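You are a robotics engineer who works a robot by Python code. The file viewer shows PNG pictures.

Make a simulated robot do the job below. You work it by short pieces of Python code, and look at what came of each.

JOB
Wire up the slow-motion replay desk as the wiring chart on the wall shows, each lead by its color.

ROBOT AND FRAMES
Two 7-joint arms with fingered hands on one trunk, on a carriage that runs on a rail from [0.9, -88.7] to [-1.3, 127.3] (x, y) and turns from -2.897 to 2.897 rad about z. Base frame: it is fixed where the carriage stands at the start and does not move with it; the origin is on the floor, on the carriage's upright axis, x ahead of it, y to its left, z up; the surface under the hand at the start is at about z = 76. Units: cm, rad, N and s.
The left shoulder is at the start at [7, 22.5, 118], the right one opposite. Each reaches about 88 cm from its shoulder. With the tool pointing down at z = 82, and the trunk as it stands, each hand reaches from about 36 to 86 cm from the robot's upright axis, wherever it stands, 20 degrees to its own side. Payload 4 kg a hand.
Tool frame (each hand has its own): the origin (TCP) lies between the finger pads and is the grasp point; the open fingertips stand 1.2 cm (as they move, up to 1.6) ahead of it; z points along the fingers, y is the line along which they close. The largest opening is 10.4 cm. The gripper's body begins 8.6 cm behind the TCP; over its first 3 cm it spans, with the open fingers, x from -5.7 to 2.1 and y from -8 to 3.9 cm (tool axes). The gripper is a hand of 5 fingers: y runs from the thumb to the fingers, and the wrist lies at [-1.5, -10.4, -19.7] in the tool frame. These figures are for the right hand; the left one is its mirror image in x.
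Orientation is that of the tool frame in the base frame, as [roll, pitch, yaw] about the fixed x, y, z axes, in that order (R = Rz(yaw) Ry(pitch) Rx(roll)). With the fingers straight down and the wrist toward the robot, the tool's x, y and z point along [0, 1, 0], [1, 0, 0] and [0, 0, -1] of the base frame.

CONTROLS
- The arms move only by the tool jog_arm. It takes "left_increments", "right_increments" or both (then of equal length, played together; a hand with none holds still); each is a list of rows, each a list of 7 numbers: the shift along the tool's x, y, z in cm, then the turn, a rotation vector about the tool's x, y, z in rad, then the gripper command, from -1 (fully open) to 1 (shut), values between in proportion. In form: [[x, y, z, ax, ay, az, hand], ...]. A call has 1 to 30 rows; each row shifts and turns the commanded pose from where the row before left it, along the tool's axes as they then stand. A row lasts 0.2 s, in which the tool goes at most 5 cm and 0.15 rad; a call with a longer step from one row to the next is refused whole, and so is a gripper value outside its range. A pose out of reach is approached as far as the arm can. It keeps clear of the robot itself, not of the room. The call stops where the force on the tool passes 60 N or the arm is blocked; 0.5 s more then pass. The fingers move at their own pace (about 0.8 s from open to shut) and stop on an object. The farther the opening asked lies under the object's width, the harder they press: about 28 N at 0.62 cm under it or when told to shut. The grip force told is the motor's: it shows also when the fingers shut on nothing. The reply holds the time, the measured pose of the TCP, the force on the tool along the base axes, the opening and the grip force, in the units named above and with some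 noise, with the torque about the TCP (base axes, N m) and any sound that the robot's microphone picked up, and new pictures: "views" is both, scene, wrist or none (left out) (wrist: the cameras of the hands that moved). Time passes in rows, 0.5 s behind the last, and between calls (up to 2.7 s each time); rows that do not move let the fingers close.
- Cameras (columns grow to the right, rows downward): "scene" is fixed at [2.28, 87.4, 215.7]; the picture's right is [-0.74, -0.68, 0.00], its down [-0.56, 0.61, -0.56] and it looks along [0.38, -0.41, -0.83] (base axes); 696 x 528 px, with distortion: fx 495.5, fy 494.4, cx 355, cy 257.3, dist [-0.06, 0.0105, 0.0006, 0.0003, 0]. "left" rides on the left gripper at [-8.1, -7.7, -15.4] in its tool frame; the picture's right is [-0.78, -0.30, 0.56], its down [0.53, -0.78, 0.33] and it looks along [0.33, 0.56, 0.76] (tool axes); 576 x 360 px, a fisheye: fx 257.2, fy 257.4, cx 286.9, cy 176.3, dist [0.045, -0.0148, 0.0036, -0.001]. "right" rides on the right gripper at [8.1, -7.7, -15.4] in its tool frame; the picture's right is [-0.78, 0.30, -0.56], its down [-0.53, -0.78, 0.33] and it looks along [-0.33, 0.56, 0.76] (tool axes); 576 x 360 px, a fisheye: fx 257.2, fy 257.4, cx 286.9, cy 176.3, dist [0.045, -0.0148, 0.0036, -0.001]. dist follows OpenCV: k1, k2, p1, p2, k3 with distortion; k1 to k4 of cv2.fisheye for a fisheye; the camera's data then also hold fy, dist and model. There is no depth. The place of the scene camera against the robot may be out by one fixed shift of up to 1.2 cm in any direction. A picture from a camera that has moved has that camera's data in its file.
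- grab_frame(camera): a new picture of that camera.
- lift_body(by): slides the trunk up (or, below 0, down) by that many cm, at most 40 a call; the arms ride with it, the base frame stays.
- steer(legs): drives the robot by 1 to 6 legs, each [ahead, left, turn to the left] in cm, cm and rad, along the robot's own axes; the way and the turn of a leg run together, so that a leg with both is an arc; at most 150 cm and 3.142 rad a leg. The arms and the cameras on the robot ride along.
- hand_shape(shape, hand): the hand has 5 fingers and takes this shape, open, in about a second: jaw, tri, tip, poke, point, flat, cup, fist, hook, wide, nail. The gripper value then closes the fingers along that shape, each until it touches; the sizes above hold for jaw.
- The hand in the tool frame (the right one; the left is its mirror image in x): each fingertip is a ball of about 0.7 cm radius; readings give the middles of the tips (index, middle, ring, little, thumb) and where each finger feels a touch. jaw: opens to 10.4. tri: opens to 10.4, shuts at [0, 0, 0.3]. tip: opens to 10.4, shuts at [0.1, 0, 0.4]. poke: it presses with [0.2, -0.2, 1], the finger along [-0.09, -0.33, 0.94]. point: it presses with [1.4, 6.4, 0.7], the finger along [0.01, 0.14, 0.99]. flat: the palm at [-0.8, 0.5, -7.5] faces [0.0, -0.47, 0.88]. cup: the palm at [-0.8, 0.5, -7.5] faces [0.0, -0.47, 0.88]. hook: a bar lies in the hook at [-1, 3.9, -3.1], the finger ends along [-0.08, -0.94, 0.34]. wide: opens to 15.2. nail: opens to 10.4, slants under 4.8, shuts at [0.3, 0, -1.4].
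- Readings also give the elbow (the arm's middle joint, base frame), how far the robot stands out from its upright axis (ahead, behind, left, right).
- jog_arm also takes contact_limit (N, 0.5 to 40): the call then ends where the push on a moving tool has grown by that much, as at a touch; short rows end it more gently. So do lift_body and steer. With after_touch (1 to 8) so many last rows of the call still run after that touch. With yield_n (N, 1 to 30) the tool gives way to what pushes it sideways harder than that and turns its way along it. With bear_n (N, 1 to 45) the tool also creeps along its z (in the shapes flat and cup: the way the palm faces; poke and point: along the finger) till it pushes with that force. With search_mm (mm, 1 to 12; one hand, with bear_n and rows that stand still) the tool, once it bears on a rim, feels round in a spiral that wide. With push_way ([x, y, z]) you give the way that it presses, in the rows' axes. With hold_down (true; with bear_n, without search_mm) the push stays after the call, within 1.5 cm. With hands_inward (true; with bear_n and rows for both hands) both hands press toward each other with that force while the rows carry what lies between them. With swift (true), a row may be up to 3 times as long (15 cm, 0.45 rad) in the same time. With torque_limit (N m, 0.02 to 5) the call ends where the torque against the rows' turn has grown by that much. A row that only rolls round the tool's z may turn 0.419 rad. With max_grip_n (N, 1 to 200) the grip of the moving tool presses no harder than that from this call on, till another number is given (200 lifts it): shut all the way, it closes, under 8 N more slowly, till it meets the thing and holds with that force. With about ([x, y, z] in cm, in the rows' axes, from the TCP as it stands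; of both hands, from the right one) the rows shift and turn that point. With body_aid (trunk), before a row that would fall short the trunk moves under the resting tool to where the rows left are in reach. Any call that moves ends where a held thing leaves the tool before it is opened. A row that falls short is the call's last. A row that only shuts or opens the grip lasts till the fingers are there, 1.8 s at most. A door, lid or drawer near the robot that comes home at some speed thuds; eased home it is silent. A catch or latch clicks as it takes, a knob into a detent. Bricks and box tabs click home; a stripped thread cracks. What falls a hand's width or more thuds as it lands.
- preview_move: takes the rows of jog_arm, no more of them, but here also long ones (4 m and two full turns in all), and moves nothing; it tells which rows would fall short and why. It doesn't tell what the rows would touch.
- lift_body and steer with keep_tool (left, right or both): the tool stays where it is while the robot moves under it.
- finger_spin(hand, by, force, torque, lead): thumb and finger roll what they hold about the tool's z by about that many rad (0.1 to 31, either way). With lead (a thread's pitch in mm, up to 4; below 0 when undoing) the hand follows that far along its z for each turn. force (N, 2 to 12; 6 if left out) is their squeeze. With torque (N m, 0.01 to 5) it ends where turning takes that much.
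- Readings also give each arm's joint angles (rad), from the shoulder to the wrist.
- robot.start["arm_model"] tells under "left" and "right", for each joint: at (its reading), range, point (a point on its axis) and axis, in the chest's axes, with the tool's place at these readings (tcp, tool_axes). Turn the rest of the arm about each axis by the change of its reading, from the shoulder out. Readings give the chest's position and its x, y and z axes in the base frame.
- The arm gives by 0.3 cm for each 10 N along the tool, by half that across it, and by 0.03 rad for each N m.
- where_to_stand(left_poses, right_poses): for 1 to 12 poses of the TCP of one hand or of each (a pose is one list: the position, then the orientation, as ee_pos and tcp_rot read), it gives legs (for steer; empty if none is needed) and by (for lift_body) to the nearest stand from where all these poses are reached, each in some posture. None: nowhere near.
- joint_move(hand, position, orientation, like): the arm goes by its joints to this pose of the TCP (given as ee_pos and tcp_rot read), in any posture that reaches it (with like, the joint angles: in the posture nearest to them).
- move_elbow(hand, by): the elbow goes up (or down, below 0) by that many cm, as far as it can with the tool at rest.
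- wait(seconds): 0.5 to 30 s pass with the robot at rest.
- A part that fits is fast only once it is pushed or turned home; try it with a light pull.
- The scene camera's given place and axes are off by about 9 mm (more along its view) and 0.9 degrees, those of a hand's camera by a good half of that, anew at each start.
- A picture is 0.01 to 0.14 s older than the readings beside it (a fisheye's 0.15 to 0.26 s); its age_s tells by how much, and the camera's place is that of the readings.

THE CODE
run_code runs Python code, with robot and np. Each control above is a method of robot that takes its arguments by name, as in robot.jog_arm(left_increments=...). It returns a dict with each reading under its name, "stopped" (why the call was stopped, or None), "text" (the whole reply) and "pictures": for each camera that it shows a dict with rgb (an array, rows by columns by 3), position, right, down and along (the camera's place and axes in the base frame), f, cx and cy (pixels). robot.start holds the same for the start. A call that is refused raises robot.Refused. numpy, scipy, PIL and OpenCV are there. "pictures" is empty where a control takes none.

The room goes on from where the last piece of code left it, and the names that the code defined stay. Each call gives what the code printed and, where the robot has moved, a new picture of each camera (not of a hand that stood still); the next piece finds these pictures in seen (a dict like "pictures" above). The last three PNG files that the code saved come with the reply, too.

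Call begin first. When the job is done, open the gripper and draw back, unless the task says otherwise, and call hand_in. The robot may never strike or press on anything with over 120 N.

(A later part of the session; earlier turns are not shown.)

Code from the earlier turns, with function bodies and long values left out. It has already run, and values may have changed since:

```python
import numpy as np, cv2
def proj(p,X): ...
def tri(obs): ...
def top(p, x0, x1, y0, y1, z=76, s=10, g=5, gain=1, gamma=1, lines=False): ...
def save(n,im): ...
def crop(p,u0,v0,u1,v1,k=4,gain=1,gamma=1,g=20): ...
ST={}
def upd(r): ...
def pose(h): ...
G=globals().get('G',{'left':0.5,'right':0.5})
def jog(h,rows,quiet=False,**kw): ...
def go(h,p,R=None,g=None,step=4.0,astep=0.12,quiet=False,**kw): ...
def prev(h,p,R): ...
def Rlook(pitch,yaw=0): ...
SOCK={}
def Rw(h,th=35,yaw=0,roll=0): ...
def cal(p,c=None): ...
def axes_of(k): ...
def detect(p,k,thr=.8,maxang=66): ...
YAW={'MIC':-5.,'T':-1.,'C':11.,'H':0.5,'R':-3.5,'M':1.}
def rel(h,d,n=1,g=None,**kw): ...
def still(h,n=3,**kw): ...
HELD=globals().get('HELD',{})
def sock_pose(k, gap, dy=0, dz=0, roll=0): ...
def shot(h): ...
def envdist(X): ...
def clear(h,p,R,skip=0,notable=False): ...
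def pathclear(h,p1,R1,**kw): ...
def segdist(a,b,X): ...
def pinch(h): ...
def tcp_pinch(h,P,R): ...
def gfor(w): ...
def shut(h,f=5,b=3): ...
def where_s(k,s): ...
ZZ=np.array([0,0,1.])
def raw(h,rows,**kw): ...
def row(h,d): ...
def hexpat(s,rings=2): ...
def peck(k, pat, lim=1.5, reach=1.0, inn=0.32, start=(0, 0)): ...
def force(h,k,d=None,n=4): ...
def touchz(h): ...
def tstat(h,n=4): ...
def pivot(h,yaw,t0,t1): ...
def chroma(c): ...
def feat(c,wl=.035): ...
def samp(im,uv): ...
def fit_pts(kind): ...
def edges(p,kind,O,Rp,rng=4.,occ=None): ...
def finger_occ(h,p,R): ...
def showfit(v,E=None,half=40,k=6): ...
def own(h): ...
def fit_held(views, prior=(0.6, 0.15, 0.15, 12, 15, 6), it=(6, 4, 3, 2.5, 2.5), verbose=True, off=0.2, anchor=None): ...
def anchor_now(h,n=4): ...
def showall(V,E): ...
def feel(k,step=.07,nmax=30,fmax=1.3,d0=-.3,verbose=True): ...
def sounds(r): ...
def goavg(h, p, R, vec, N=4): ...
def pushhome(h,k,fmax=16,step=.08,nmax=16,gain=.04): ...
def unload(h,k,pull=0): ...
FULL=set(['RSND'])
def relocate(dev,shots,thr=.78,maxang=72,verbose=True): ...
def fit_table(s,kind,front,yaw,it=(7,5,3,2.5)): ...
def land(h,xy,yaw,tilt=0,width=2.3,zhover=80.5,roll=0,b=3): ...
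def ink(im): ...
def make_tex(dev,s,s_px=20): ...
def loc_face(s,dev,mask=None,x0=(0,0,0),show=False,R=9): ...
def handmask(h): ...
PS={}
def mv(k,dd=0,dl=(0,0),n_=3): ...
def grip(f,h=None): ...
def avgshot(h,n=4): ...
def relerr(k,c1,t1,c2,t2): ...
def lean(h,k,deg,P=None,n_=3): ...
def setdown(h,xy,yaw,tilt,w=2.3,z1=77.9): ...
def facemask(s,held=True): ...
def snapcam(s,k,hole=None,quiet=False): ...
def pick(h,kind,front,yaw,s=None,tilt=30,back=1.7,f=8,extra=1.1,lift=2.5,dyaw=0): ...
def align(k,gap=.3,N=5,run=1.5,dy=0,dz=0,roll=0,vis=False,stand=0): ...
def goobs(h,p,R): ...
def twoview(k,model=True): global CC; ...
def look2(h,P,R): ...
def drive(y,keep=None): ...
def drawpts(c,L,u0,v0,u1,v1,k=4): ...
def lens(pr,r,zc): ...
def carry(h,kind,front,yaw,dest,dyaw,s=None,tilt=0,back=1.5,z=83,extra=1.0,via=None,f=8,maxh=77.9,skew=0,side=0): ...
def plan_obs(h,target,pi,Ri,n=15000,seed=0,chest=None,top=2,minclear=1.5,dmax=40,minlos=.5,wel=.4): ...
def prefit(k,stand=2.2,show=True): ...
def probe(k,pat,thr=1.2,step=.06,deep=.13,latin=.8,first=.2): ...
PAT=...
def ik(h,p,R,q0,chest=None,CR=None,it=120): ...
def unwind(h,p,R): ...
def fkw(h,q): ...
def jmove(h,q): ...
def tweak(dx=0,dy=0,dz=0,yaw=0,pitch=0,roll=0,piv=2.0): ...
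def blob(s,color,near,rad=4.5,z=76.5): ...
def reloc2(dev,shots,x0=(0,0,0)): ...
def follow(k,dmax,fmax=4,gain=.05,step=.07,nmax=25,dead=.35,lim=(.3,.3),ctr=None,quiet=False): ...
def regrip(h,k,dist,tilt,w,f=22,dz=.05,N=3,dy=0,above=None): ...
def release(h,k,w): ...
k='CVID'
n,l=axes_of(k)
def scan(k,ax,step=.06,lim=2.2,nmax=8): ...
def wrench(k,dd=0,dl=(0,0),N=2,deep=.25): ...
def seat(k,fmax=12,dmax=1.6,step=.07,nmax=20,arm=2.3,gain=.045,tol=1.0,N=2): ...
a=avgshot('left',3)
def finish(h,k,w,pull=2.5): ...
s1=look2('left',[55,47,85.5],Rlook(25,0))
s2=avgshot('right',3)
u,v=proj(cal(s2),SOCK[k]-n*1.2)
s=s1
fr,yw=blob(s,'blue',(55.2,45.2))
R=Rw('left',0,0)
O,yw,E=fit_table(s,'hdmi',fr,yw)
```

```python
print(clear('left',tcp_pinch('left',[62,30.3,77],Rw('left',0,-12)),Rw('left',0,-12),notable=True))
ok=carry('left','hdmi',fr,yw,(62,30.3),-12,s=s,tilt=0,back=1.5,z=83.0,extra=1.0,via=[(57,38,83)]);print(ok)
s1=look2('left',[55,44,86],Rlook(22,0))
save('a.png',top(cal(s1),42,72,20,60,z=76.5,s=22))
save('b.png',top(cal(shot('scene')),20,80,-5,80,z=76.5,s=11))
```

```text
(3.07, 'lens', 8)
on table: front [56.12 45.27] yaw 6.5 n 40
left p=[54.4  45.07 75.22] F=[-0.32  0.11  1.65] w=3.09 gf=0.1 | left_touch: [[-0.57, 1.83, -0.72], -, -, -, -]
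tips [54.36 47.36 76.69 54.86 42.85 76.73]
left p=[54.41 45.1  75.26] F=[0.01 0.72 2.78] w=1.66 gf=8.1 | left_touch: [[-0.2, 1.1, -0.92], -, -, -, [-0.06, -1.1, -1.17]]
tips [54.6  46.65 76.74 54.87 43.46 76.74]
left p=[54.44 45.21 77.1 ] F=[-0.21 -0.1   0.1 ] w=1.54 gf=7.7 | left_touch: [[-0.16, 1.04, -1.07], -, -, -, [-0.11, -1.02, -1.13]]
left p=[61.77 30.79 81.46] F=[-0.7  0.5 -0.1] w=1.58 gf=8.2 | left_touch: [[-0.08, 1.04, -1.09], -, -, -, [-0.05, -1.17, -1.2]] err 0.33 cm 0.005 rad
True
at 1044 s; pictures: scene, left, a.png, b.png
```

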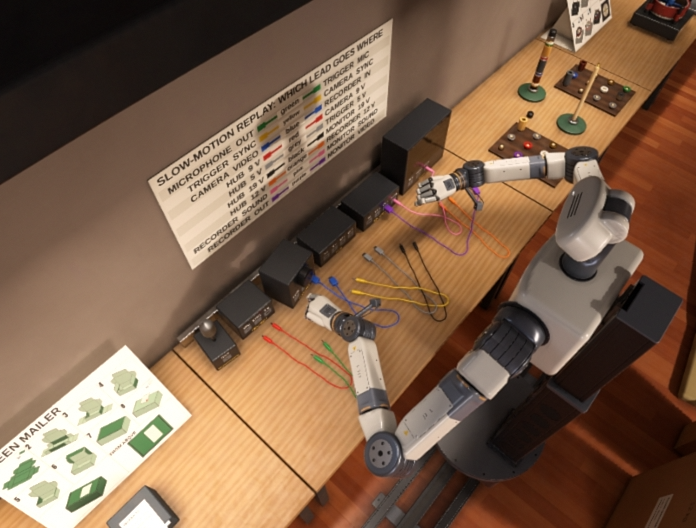

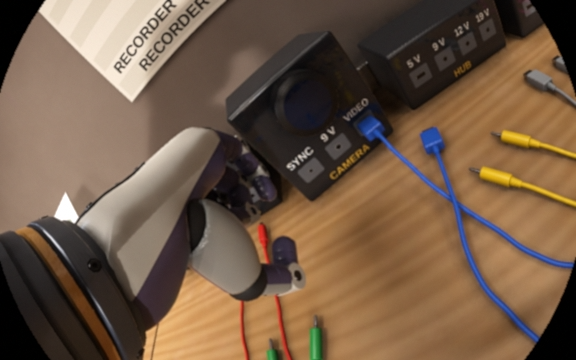

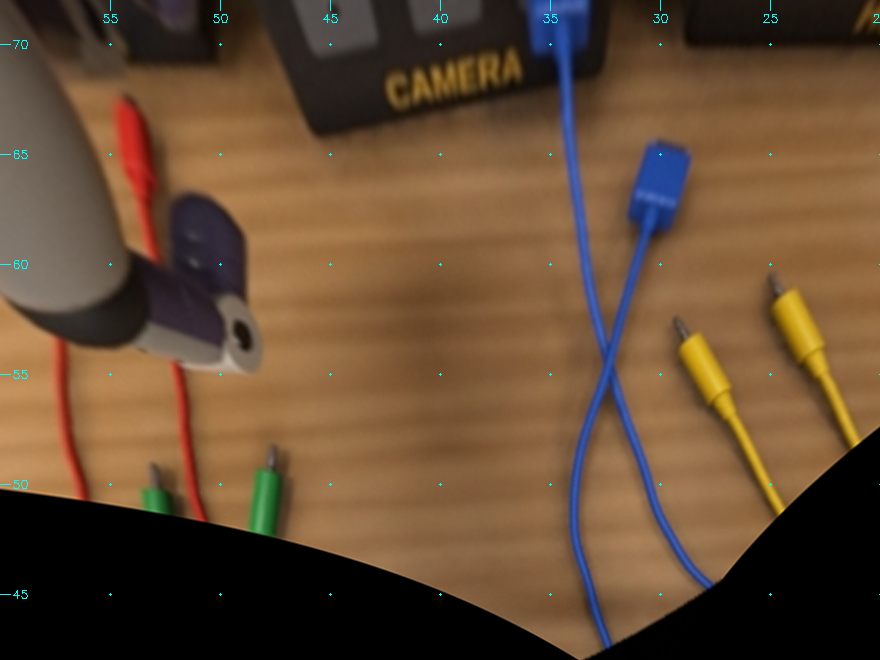

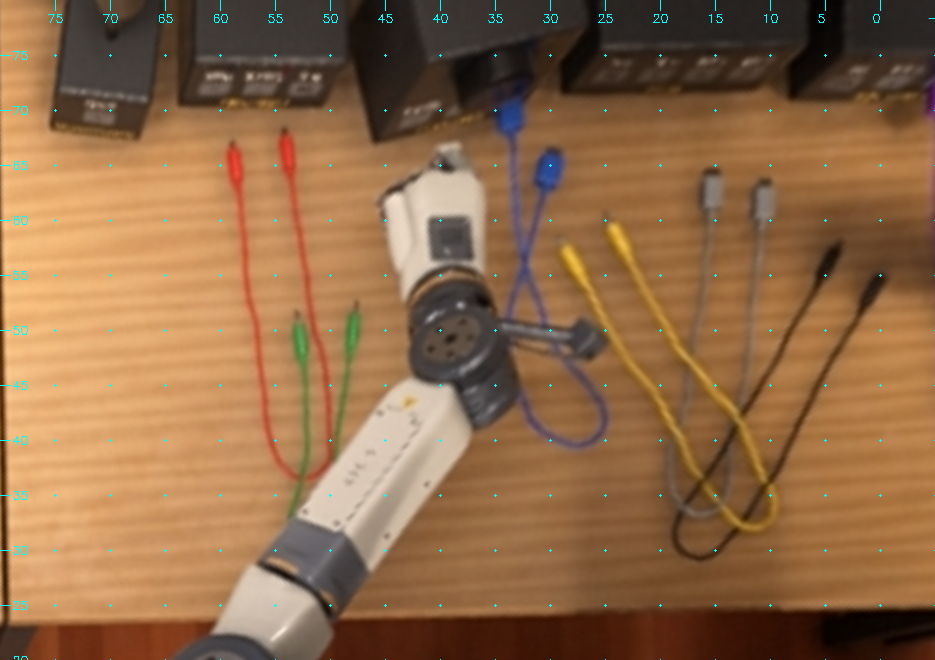

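```python
k='MIC';n,l=axes_of(k)
for tilt in(0,10,20):
    R=Rw('left',tilt,YAW['MIC']);p=tcp_pinch('left',SOCK[k]-n*1.7,R);print(tilt,clear('left',p,R))
    for by in(28,34,40):
        q,e,ea,m,pts=ik('left',p,R,ST['left_joint angles'],chest=np.array([0,by,119.5]),it=100);print('  ',by,'err %.2f margin %.2f'%(e,m),q.round(2))
R=Rw('left',0,-5);p=tcp_pinch('left',[49,47.8,76.7],R)
for by in(14,20,28,34):
    q,e,ea,m,pts=ik('left',p,R,ST['left_joint angles'],chest=np.array([0,by,119.5]),it=100);print('pick',by,'err %.2f margin %.2f'%(e,m),q.round(2),pts[3].round(0))
s=look2('left',[47.5,50,82],Rw('left',0,-5))
save('a.png',top(cal(s),40,58,40,60,z=76.5,s=40,g=2))
```

```text
0 (0.18, 'MIC', 3)
   28 err 0.00 margin 0.46 [ 0.75  0.24 -0.07  0.92 -0.42 -1.55  1.37]
   34 err 0.00 margin 0.42 [ 0.73  0.08  0.03  0.98 -0.59 -1.59  1.36]
   40 err 0.00 margin 0.37 [ 0.72 -0.01 -0.    0.99 -0.66 -1.64  1.42]
10 (0.63, 'MIC', 3)
   28 err 0.00 margin 0.56 [ 0.63  0.22  0.02  1.1  -0.44 -1.45  1.41]
   34 err 0.00 margin 0.50 [ 0.61  0.1   0.03  1.16 -0.55 -1.51  1.44]
   40 err 0.00 margin 0.42 [ 0.61  0.02 -0.04  1.17 -0.6  -1.57  1.51]
20 (0.77, 'MIC', 2)
   28 err 0.00 margin 0.62 [ 0.52  0.22  0.05  1.23 -0.41 -1.34  1.49]
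   34 err 0.00 margin 0.53 [ 0.51  0.13 -0.    1.29 -0.49 -1.4   1.55]
   40 err 0.00 margin 0.46 [ 0.51  0.06 -0.09  1.3  -0.55 -1.47  1.63]
pick 14 err 0.00 margin 0.30 [ 0.2  -0.1   0.13  1.71 -0.76 -1.69  1.19] [16. 33. 87.]
pick 20 err 0.00 margin 0.25 [ 0.19 -0.16  0.01  1.7  -0.82 -1.76  1.29] [15. 37. 87.]
pick 28 err 0.00 margin 0.17 [ 0.2  -0.23 -0.15  1.64 -0.87 -1.84  1.43] [16. 42. 88.]
pick 34 err 0.00 margin 0.11 [ 0.23 -0.28 -0.26  1.55 -0.89 -1.9   1.55] [16. 46. 88.]
at 1047 s; pictures: scene, left, a.png
```

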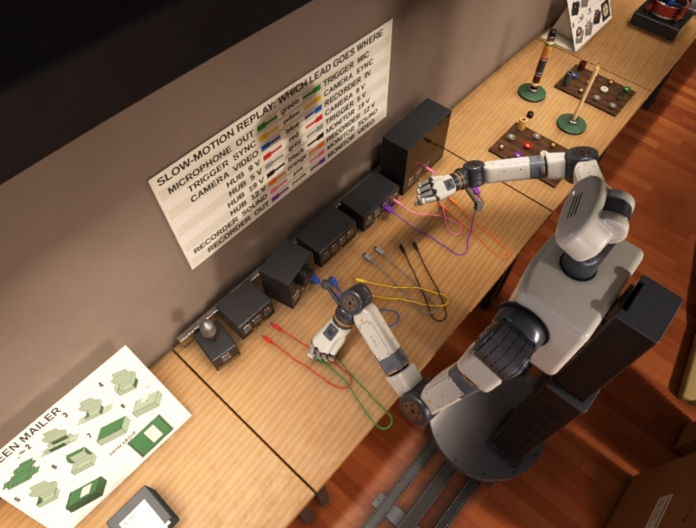

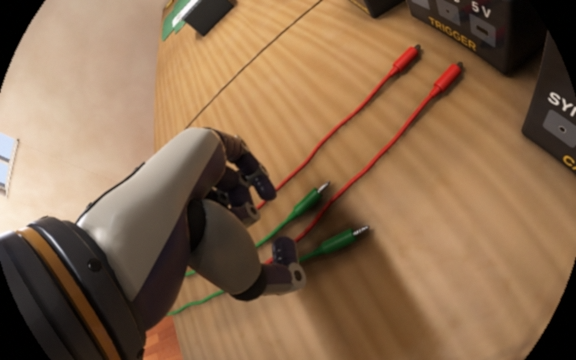

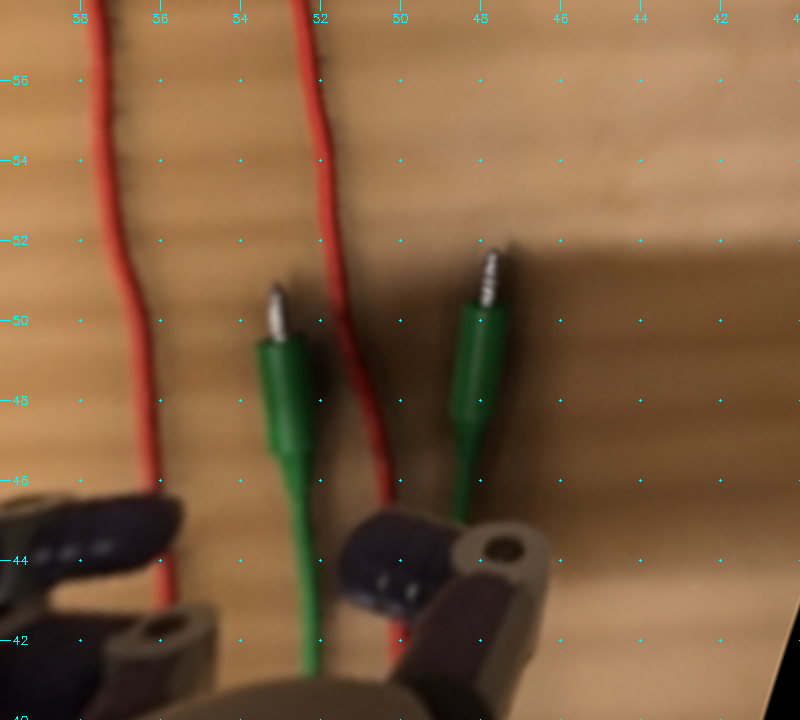

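```python
fr,yw=blob(s,'green',(48.9,48.1),rad=3.2)
b=pick('left','jack',np.array([50.4,47.9]),-6,s=s,tilt=0,back=1.85,f=6,extra=.9)
```

```text
blob green [48.78 48.06] front [50.24 47.85] yaw -8 len 3.2
on table: front [50.31 47.84] yaw -7.4 n 86
left p=[48.33 48.32 75.36] F=[0.5  0.1  2.07] w=1.98 gf=0.1 | left_touch: [[-0.64, 1.33, -0.74], -, -, -, -]
tips [48.75 50.03 76.79 48.25 46.61 76.92]
left p=[48.25 48.41 75.39] F=[0.5  1.36 2.95] w=0.67 gf=5.8 | left_touch: [[-0.27, 0.4, -1.24], -, -, -, [-0.33, -0.61, -1.46]]
tips [48.74 49.21 76.77 48.3  47.16 77.  ]
on table: front [50.32 47.84] yaw -9.2 n 69
touch [-0.39  0.37 -1.34 -0.36 -0.62 -1.4 ] w,gf [0.6 6. ] tips [-0.39  0.86 -1.38 -0.22 -1.23 -1.61] others []
O [-2.23 -0.17 -1.26] axis [-1.   -0.03  0.  ]
at 1058 s; pictures: scene, left, a.png
```

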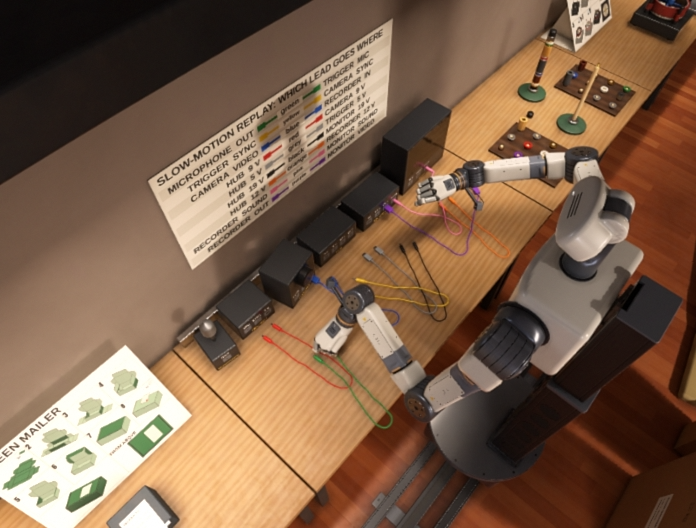

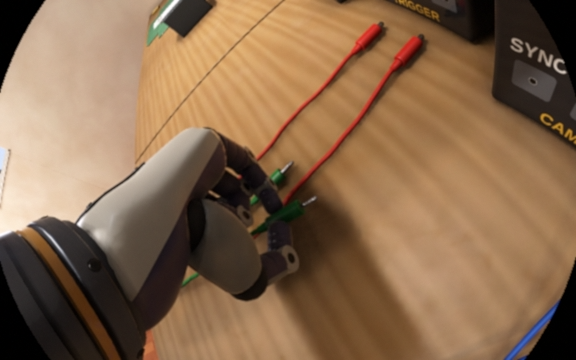

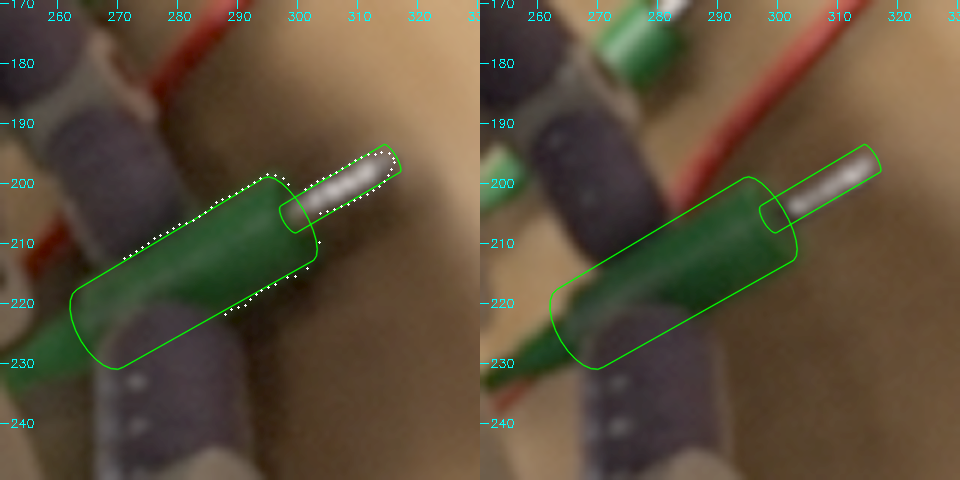

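```python
rel('left',[0,0,-1.2],n=2,quiet=True)
for f in(8,10,12):
    grip(f);tstat('left',2)
b=own('left');save('a.png',showfit(b))
```

```text
grip 8.3 0.52
touch [-0.29  0.36 -1.21 -0.3  -0.56 -1.41] w,gf [0.5  8.15] tips [-0.38  0.83 -1.24 -0.27 -1.15 -1.6 ] others []
grip 10.5 0.42
touch [-0.25  0.31 -1.13 -0.31 -0.74 -1.3 ] w,gf [ 0.42 10.1 ] tips [-0.38  0.83 -1.24 -0.34 -1.19 -1.52] others []
grip 12.6 0.42
touch [-0.19  0.31 -1.15 -0.24 -0.73 -1.31] w,gf [ 0.42 11.75] tips [-0.38  0.83 -1.24 -0.28 -1.14 -1.57] others []
at 1063 s; pictures: scene, left, a.png
```

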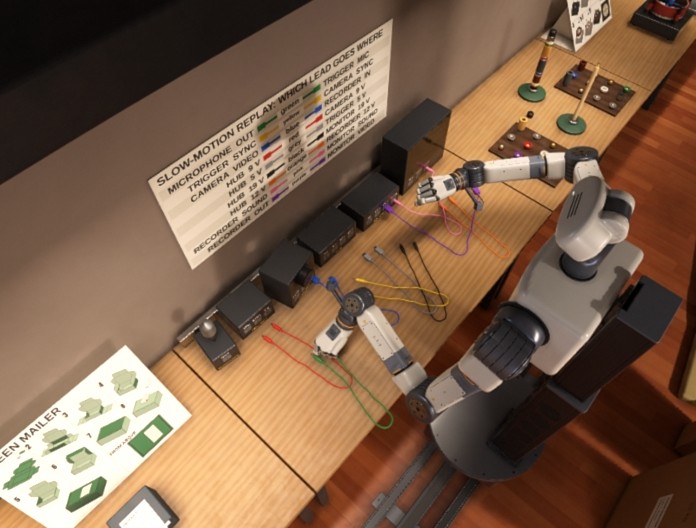

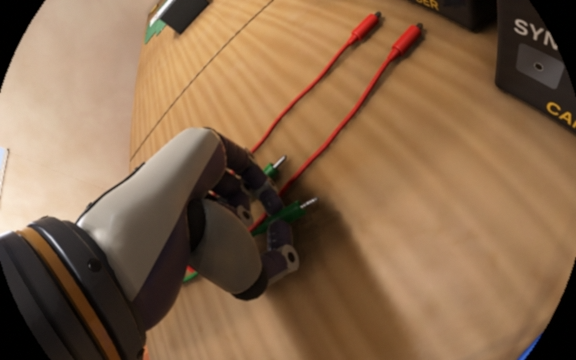

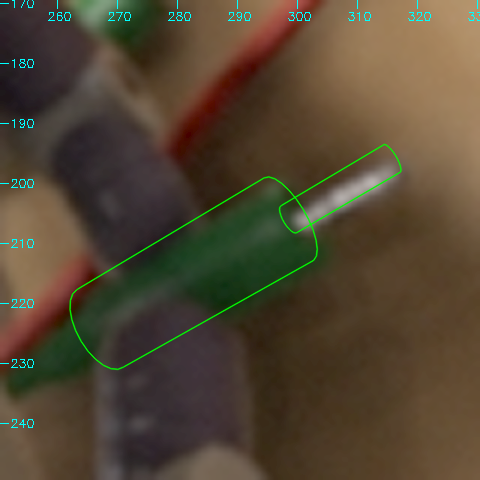

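```python
h='left';k='MIC';n,l=axes_of(k);R=Rw(h,0,YAW['MIC'])
rel(h,[0,0,4],n=4,quiet=True)
go(h,tcp_pinch(h,[55,52,82.5],R),R,step=1.5,quiet=True)
drive(33)
s=shot(h);print(ST['left_gripper_width'],pose(h)[0])
save('a.png',np.hstack([s['rgb']]))
```

```text
chest [-0.37, 33.36, 119.39] None
0.44 [54.29 72.01 81.02]
at 1068 s; pictures: scene, right, left, a.png
```

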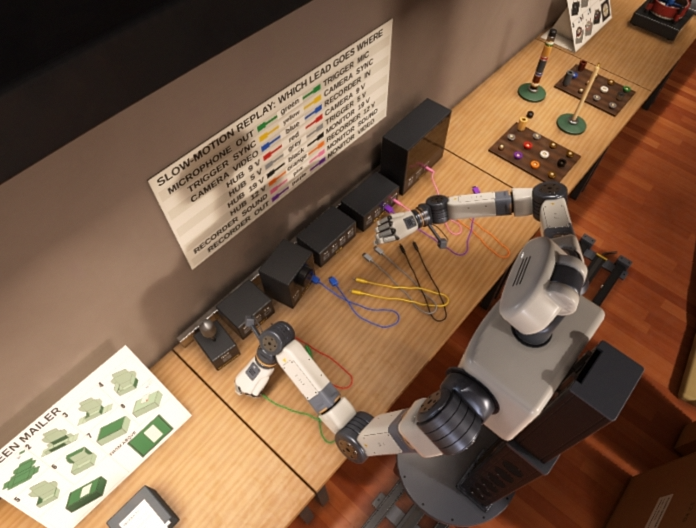

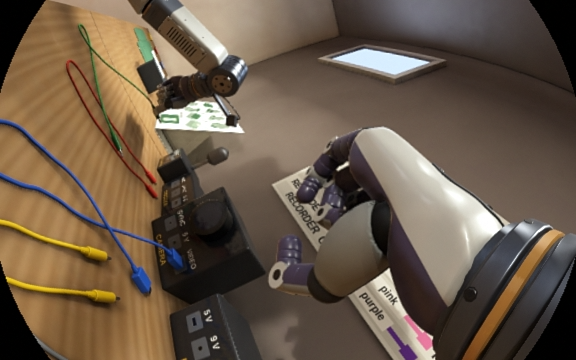

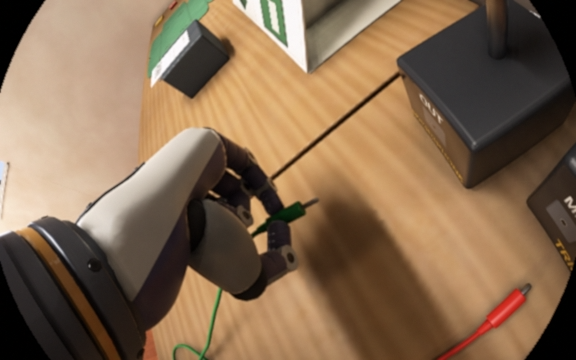

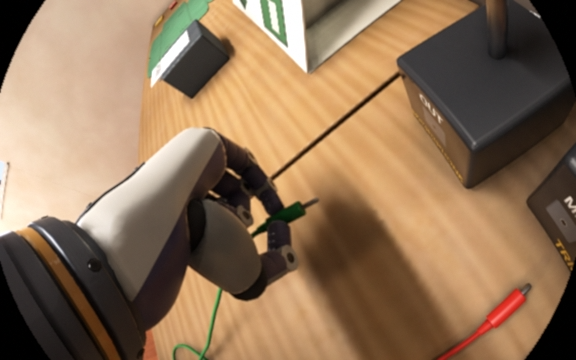

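```python
VS=[]
for P,t,yw in(([50,72,83],20,-5),([52,78,82],28,-5),([55,76,82],30,-10),([52,67,82],25,0)):
    R=Rw(h,t,yw);p=tcp_pinch(h,P,R);c1=pathclear(h,p,R)
    if c1[0]<1.5: print('skip',c1);continue
    go(h,p,R,step=1.5,astep=.07,quiet=True);upd(robot.wait(seconds=.5))
    VS+=[shot(h),shot(h)]
O=[(cal(s),detect(cal(s),'MIC',.7,75)) for s in VS]
print([None if not d else (np.round(d[0],1),np.round(d[0]-proj(c,SOCK['MIC']),1),round(float(d[1]),2)) for c,d in O])
X,e=tri([(c,d[0]) for c,d in O if d]);print(X,e,SOCK['MIC'],ST['left_gripper_width'])
ims=[]
for s in VS[::2]:
    u,v=proj(cal(s),SOCK['MIC']);ims.append(crop(s,int(u-45),int(v-45),int(u+45),int(v+45),k=4,gamma=.7))
save('a.png',np.hstack(ims))
```

```text
[(array([458.9, 142.5]), array([1. , 1.4]), 0.97), (array([458.9, 142.5]), array([1. , 1.4]), 0.97), (array([479.9, 215.5]), array([1. , 2.3]), 0.98), (array([479.9, 215.5]), array([1. , 2.3]), 0.98), (array([434.4, 203.7]), array([1.2, 2.5]), 0.98), (array([434.4, 203.7]), array([1.2, 2.5]), 0.98), (array([420.3, 128.5]), array([0.3, 0.6]), 0.96), (array([420.2, 128.5]), array([0.3, 0.5]), 0.96)]
[67.14 71.28 79.95] [array([-0.2, -0. ]), array([-0.2, -0. ]), array([ 0.4, -0. ]), array([ 0.4, -0. ]), array([-0.1, -0.4]), array([-0.1, -0.4]), array([-0.1,  0.4]), array([-0.1,  0.4])] [67.35 71.52 79.74] 0.47
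at 1076 s; pictures: scene, left, a.png
```

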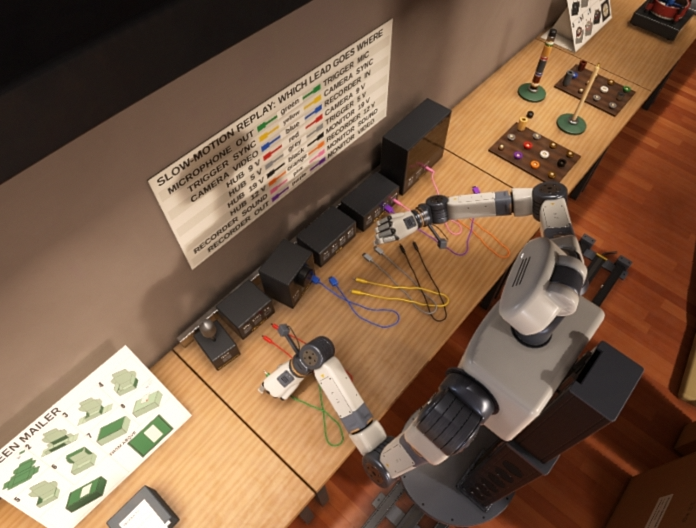

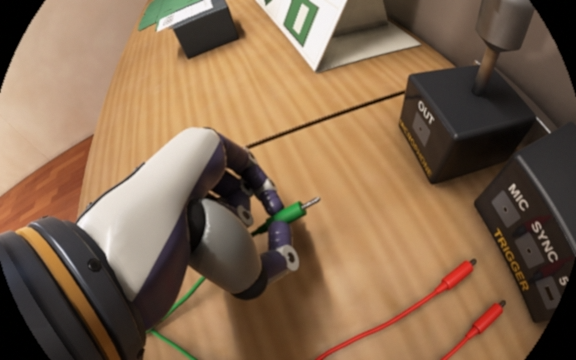

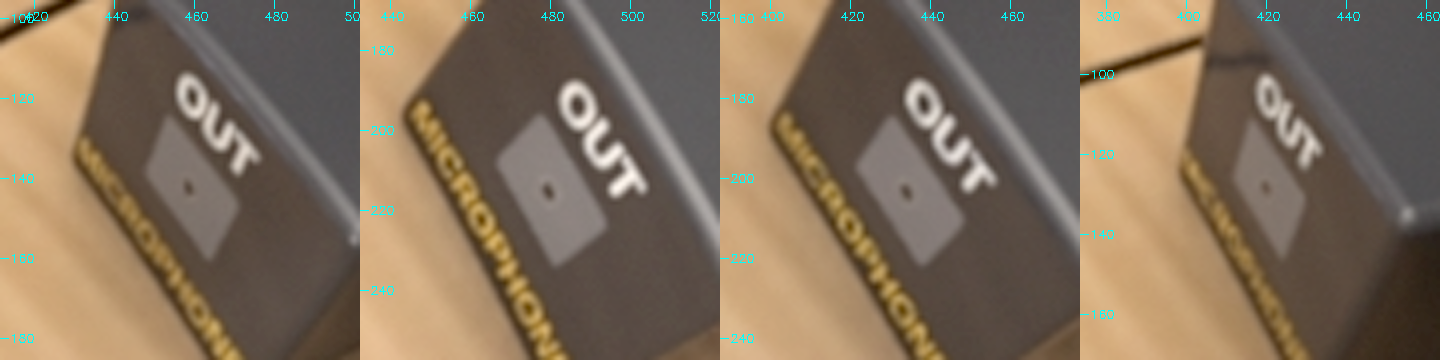

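```python
SOCK['MIC']=np.array(X)
save('a.png',np.hstack([top(cal(VS[4]),62,80,63,79,z=84.3,s=36,g=2,gamma=.7),top(cal(VS[4]),62,80,63,79,z=76,s=36,g=2,gamma=.7)]))
```

```text
at 1076 s; pictures: a.png
```

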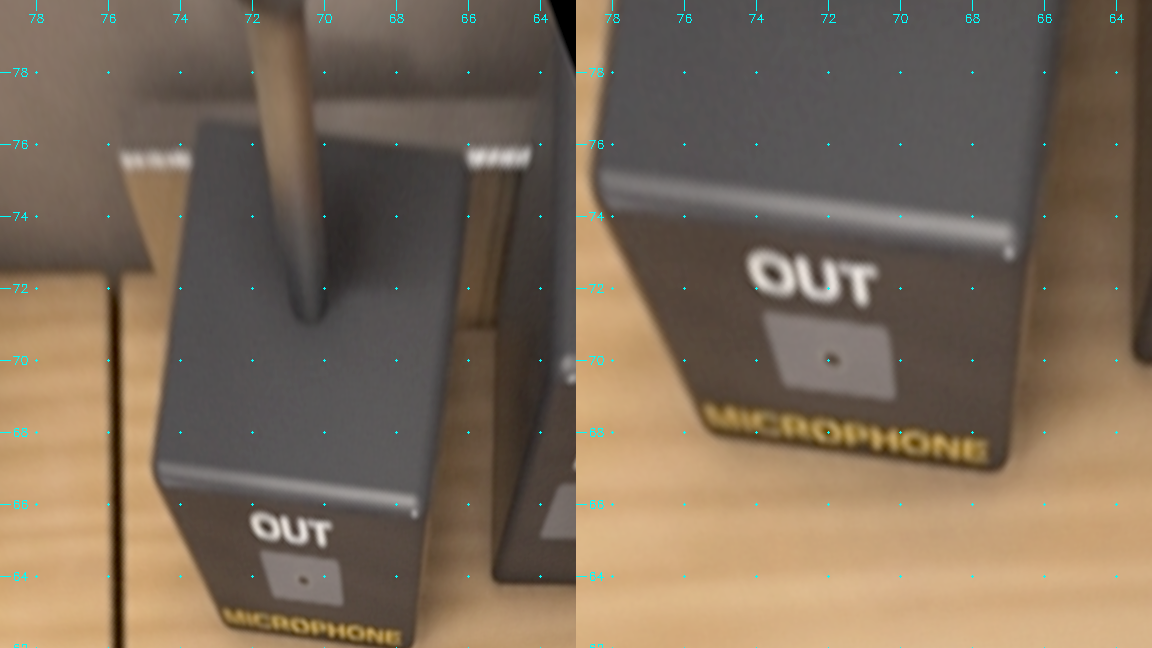

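```python
YAW['MIC']=-7.1;n,l=axes_of(k)
p,R=sock_pose(k,6);print(pathclear(h,p,R),clear(h,*sock_pose(k,-1.4)))
go(h,p,R,step=1.5,astep=.07,quiet=True)
im=prefit(k,2.2);save('a.png',im);tstat(h,4);print(HELD['O'],HELD['R'][:,0],pinch(h))
```

```text
(3.28, 'table', 1) (0.33, 'MIC', 3)
fit d [ 0.21 -0.14 -0.   -1.65  0.03  0.  ] n [(27, 34)] rms 0.67 O [-2.43 -0.37 -1.26] tilt 0.3 yaw -3.4 anch [ 2.17 -0.13 -0.  ] off []
touch [-0.21  0.3  -0.99 -0.2  -0.68 -1.27] w,gf [ 0.47 12.15] tips [-0.38  0.83 -1.24 -0.18 -1.23 -1.53] others []
[-2.43 -0.37 -1.26] [-1.   -0.06  0.  ] [-0.28 -0.12 -1.45]
at 1081 s; pictures: scene, left, a.png
```

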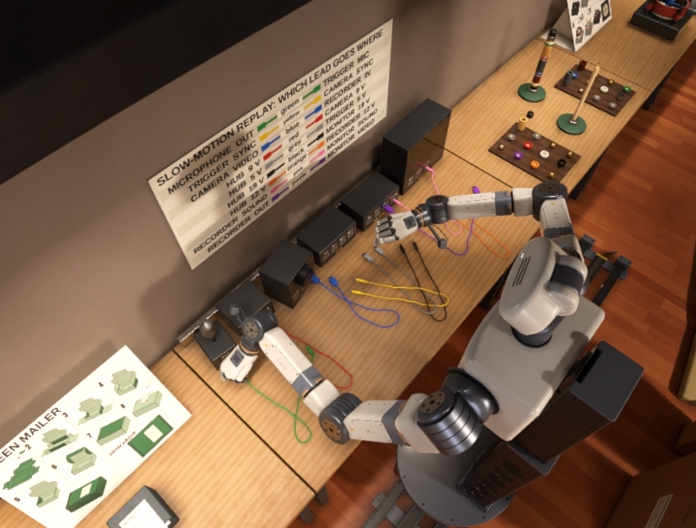

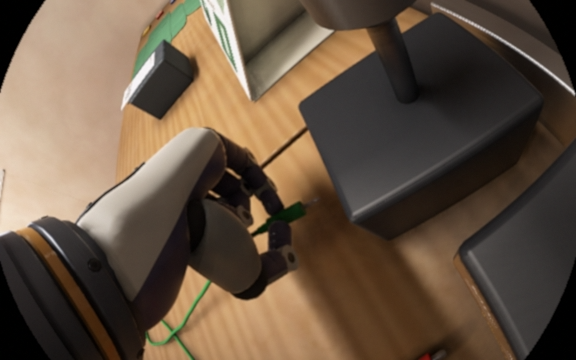

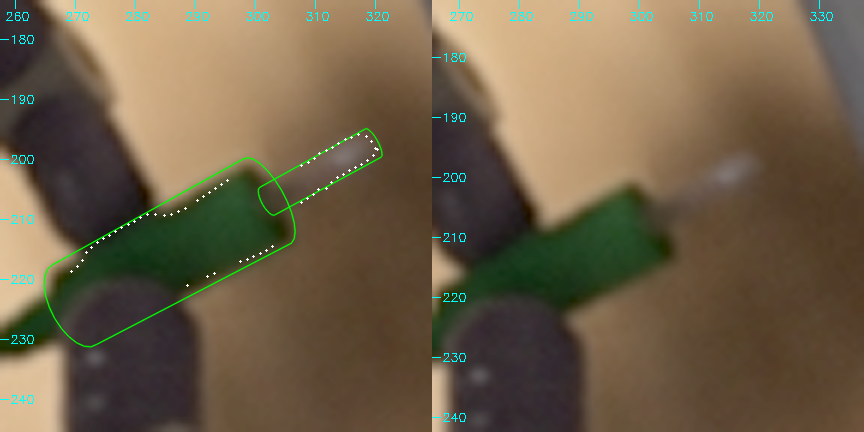

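```python
HELD['O']=HELD['O']-HELD['R'][:,0]*.08
align(k,gap=.3)
PS['F0']=mv(k,0,n_=6)*[0,1,1];print(PS['F0'])
ok=probe(k,PAT[:9],thr=1.3);print(ok,PS['d'],PS['lat'])
b=own(h);save('a.png',showfit(b))
```

```text
align err [-0.3   0.01 -0.12] sd [0.06 0.1  0.03]
[-0.    0.17 -0.24]
[0. 0.] touch at -0.03 [-2.73  0.01  0.16] 0.47
[0.   0.16] touch at 0.18 [-2.32 -0.19 -0.1 ] 0.38
True 0.3081307955101655 [0.   0.16]
at 1103 s; pictures: scene, left, a.png
```

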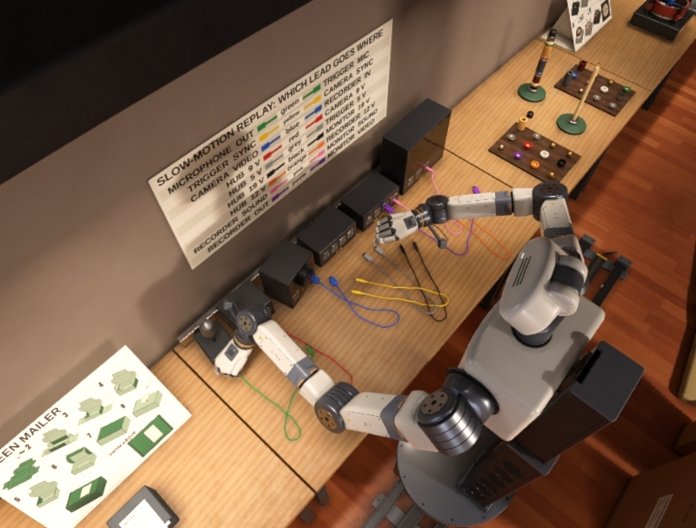

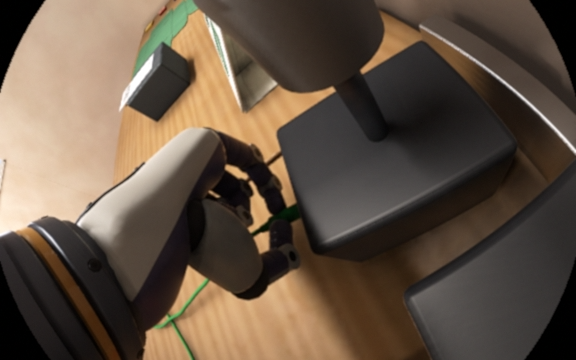

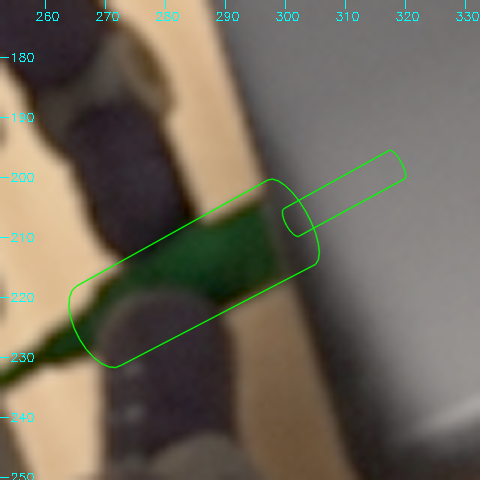

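```python
follow(k,.95,fmax=4.5,lim=(.15,.12))
b=own(h);save('a.png',showfit(b));tstat(h,3)
```

```text
d [0.38 0.94] F [3.2 3.8 3.6 4.5 2.7 3.  3.5 3.6 4.8] lat [-0.04  0.16] side [-0.35 -0.05] w 0.38
touch [-0.52  0.32 -1.19 -0.45 -0.59 -1.17] w,gf [ 0.38 11.9 ] tips [-0.67  0.73 -1.39 -0.36 -1.14 -1.44] others []
at 1112 s; pictures: scene, left, a.png
```

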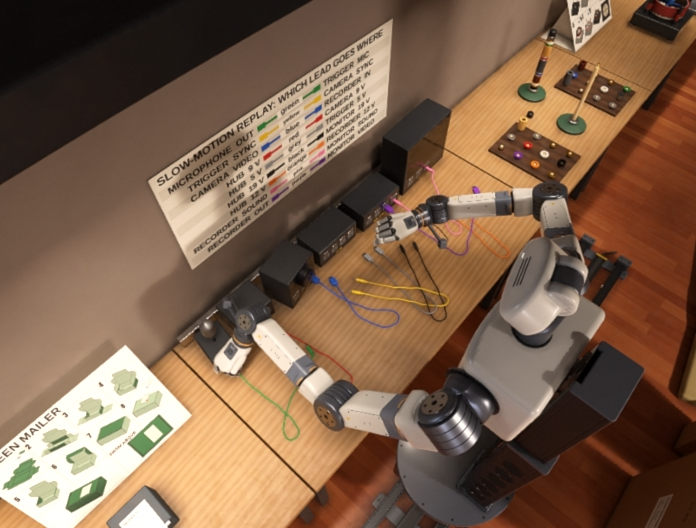

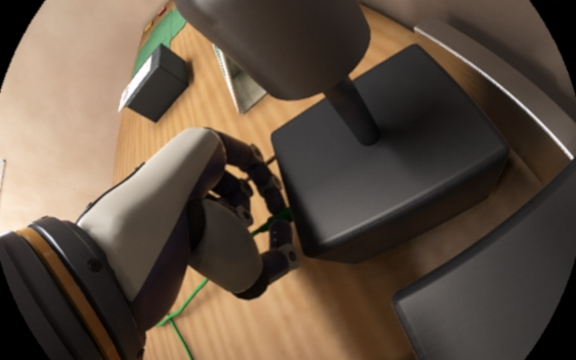

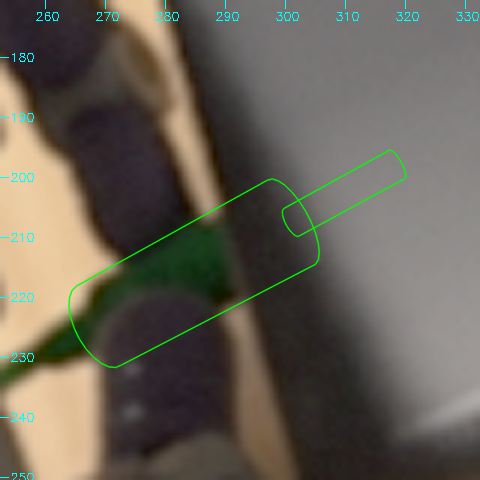

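```python
seat(k,fmax=9.5,dmax=2.0,step=.08,nmax=18,arm=3.0,gain=.04,N=1,tol=1.2)
b=own(h);save('a.png',showfit(b));tstat(h,2)
```

```text
d 0.94 [-0.04  0.16] F [-4.2 -0.1 -0. ] M [-5.2 -3.4 -1.3] w 0.38
d 1.02 [-0.02  0.11] F [-5.9  0.1  0.6] M [2.3 0.3 1.7] w 0.39
d 1.10 [-0.04  0.11] F [-6.8 -0.2  0.7] M [-2.1  0.7  2.5] w 0.39
d 1.18 [-0.07  0.12] F [-8.3  0.3  0.4] M [-1.2  1.2  1.2] w 0.39
d 1.26 [-0.09  0.14] F [-8.8  0.2  0.7] M [ 0.   7.8 -0.4] w 0.45
d 1.26 [-0.08  0.24] F [-8.7  0.1  0.1] M [-0.6 -1.3  1.3] w 0.45
d 1.34 [-0.1   0.22] F [-9.   0.5  0.2] M [-3.2 -1.4  0.2] w 0.45
d 1.42 [-0.1  0.2] F [-9.7  0.6  0.6] M [ 2.4 -0.9 -2.4] w 0.45
snap False
touch [-0.47  0.36 -1.17 -0.32 -0.59 -1.21] w,gf [ 0.45 12.4 ] tips [-0.67  0.73 -1.39 -0.28 -1.08 -1.53] others []
at 1120 s; pictures: scene, a.png
```

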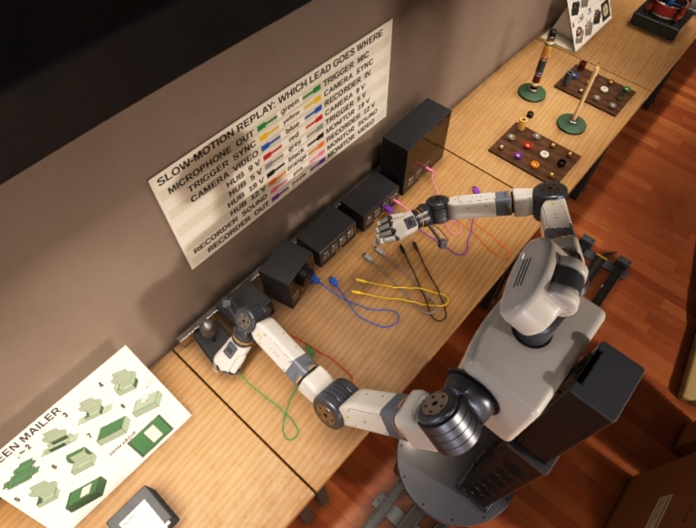

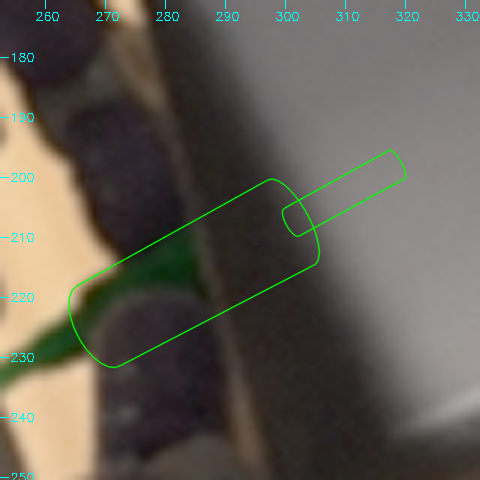

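```python
b0=b
seat(k,fmax=11.5,dmax=1.9,step=.07,nmax=10,arm=3.0,gain=.03,N=1,tol=1.3)
b=own(h);tstat(h,2)
save('a.png',np.hstack([showfit(b)]+[top(cal(x[0]),64,78,65,77,z=83.8,s=34,g=2,gamma=.7)[:480].repeat(1,0) if False else cv2.resize(top(cal(x[0]),64,78,65,77,z=83.8,s=34,g=2,gamma=.7),(408,480)) for x in(b0,b)]))
```

```text
d 1.42 [-0.1  0.2] F [-10.    0.8   0.2] M [-0.6 -1.2  1. ] w 0.45
d 1.49 [-0.11  0.19] F [-10.3   0.8   0.4] M [7.4 0.7 1.9] w 0.45
d 1.56 [-0.13  0.2 ] F [-10.3   0.4   0.4] M [ 1.3 -2.   1.1] w 0.45
d 1.63 [-0.14  0.18] F [-10.5   0.8   0.6] M [-1.9 -2.8  0.5] w 0.45
d 1.70 [-0.15  0.15] F [-10.8   0.8   1. ] M [ 0.8  2.4 -0.2] w 0.46
d 1.77 [-0.15  0.17] F [-10.6   1.1   1.3] M [-2.7  2.3  3.9] w 0.46
d 1.84 [-0.19  0.2 ] F [-10.    1.2   0.7] M [-2.2  1.2 -0.9] w 0.46
d 1.91 [-0.18  0.21] F [-10.3   0.9   0.8] M [ 3.4  3.7 -1.1] w 0.46
snap False
touch [-0.49  0.42 -1.11 -0.33 -0.58 -1.09] w,gf [ 0.46 11.95] tips [-0.67  0.73 -1.39 -0.28 -1.08 -1.53] others []
at 1128 s; pictures: scene, left, a.png
```

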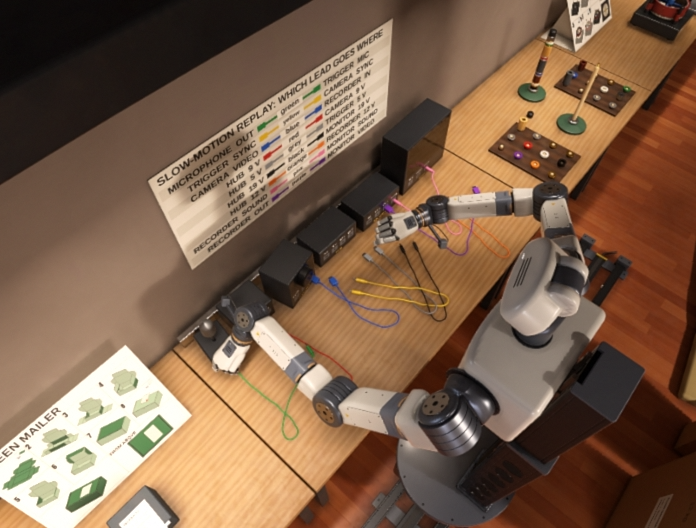

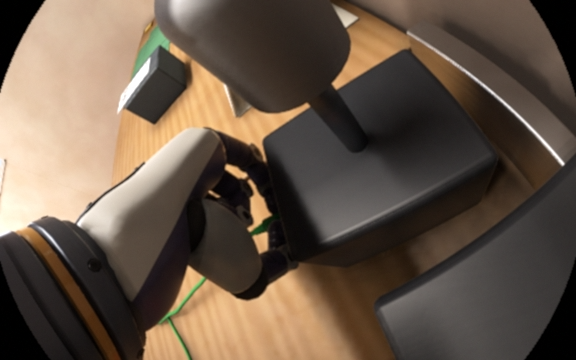

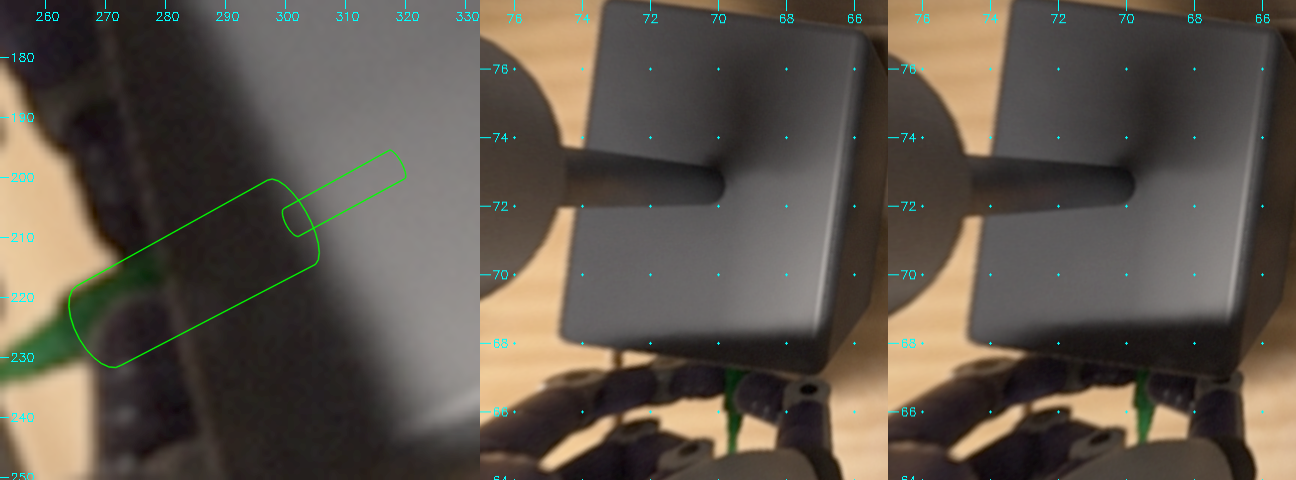

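```python
unload(h,k)
R=Rw(h,40,YAW['MIC']);print(clear(h,tcp_pinch(h,SOCK[k]-n*1.7,R),R))
regrip(h,k,2.15,40,2.3,f=20)
tstat(h,2);a=avgshot(h,2);u,v=proj(cal(a),SOCK[k]-n*1.5);save('a.png',crop(a,int(u-45),int(v-35),int(u+45),int(v+35),k=7,gamma=.7));print(PS['F'])
```

```text
force [ 0.66 -0.23 -0.22]
(0.85, 'MIC', 2)
left p=[65.68 71.8  78.77] F=[-0.47  1.17  3.21] w=0.35 gf=20.1 | left_touch: [[-0.54, 0.31, -0.87], -, -, -, [-0.37, -0.72, -1.19]]
touch [-0.52  0.33 -0.95 -0.38 -0.66 -1.24] w,gf [ 0.35 20.1 ] tips [-0.41  0.74 -1.29 -0.31 -1.16 -1.52] others []
[-0.99  0.88  3.47]
at 1144 s; pictures: scene, left, a.png
```

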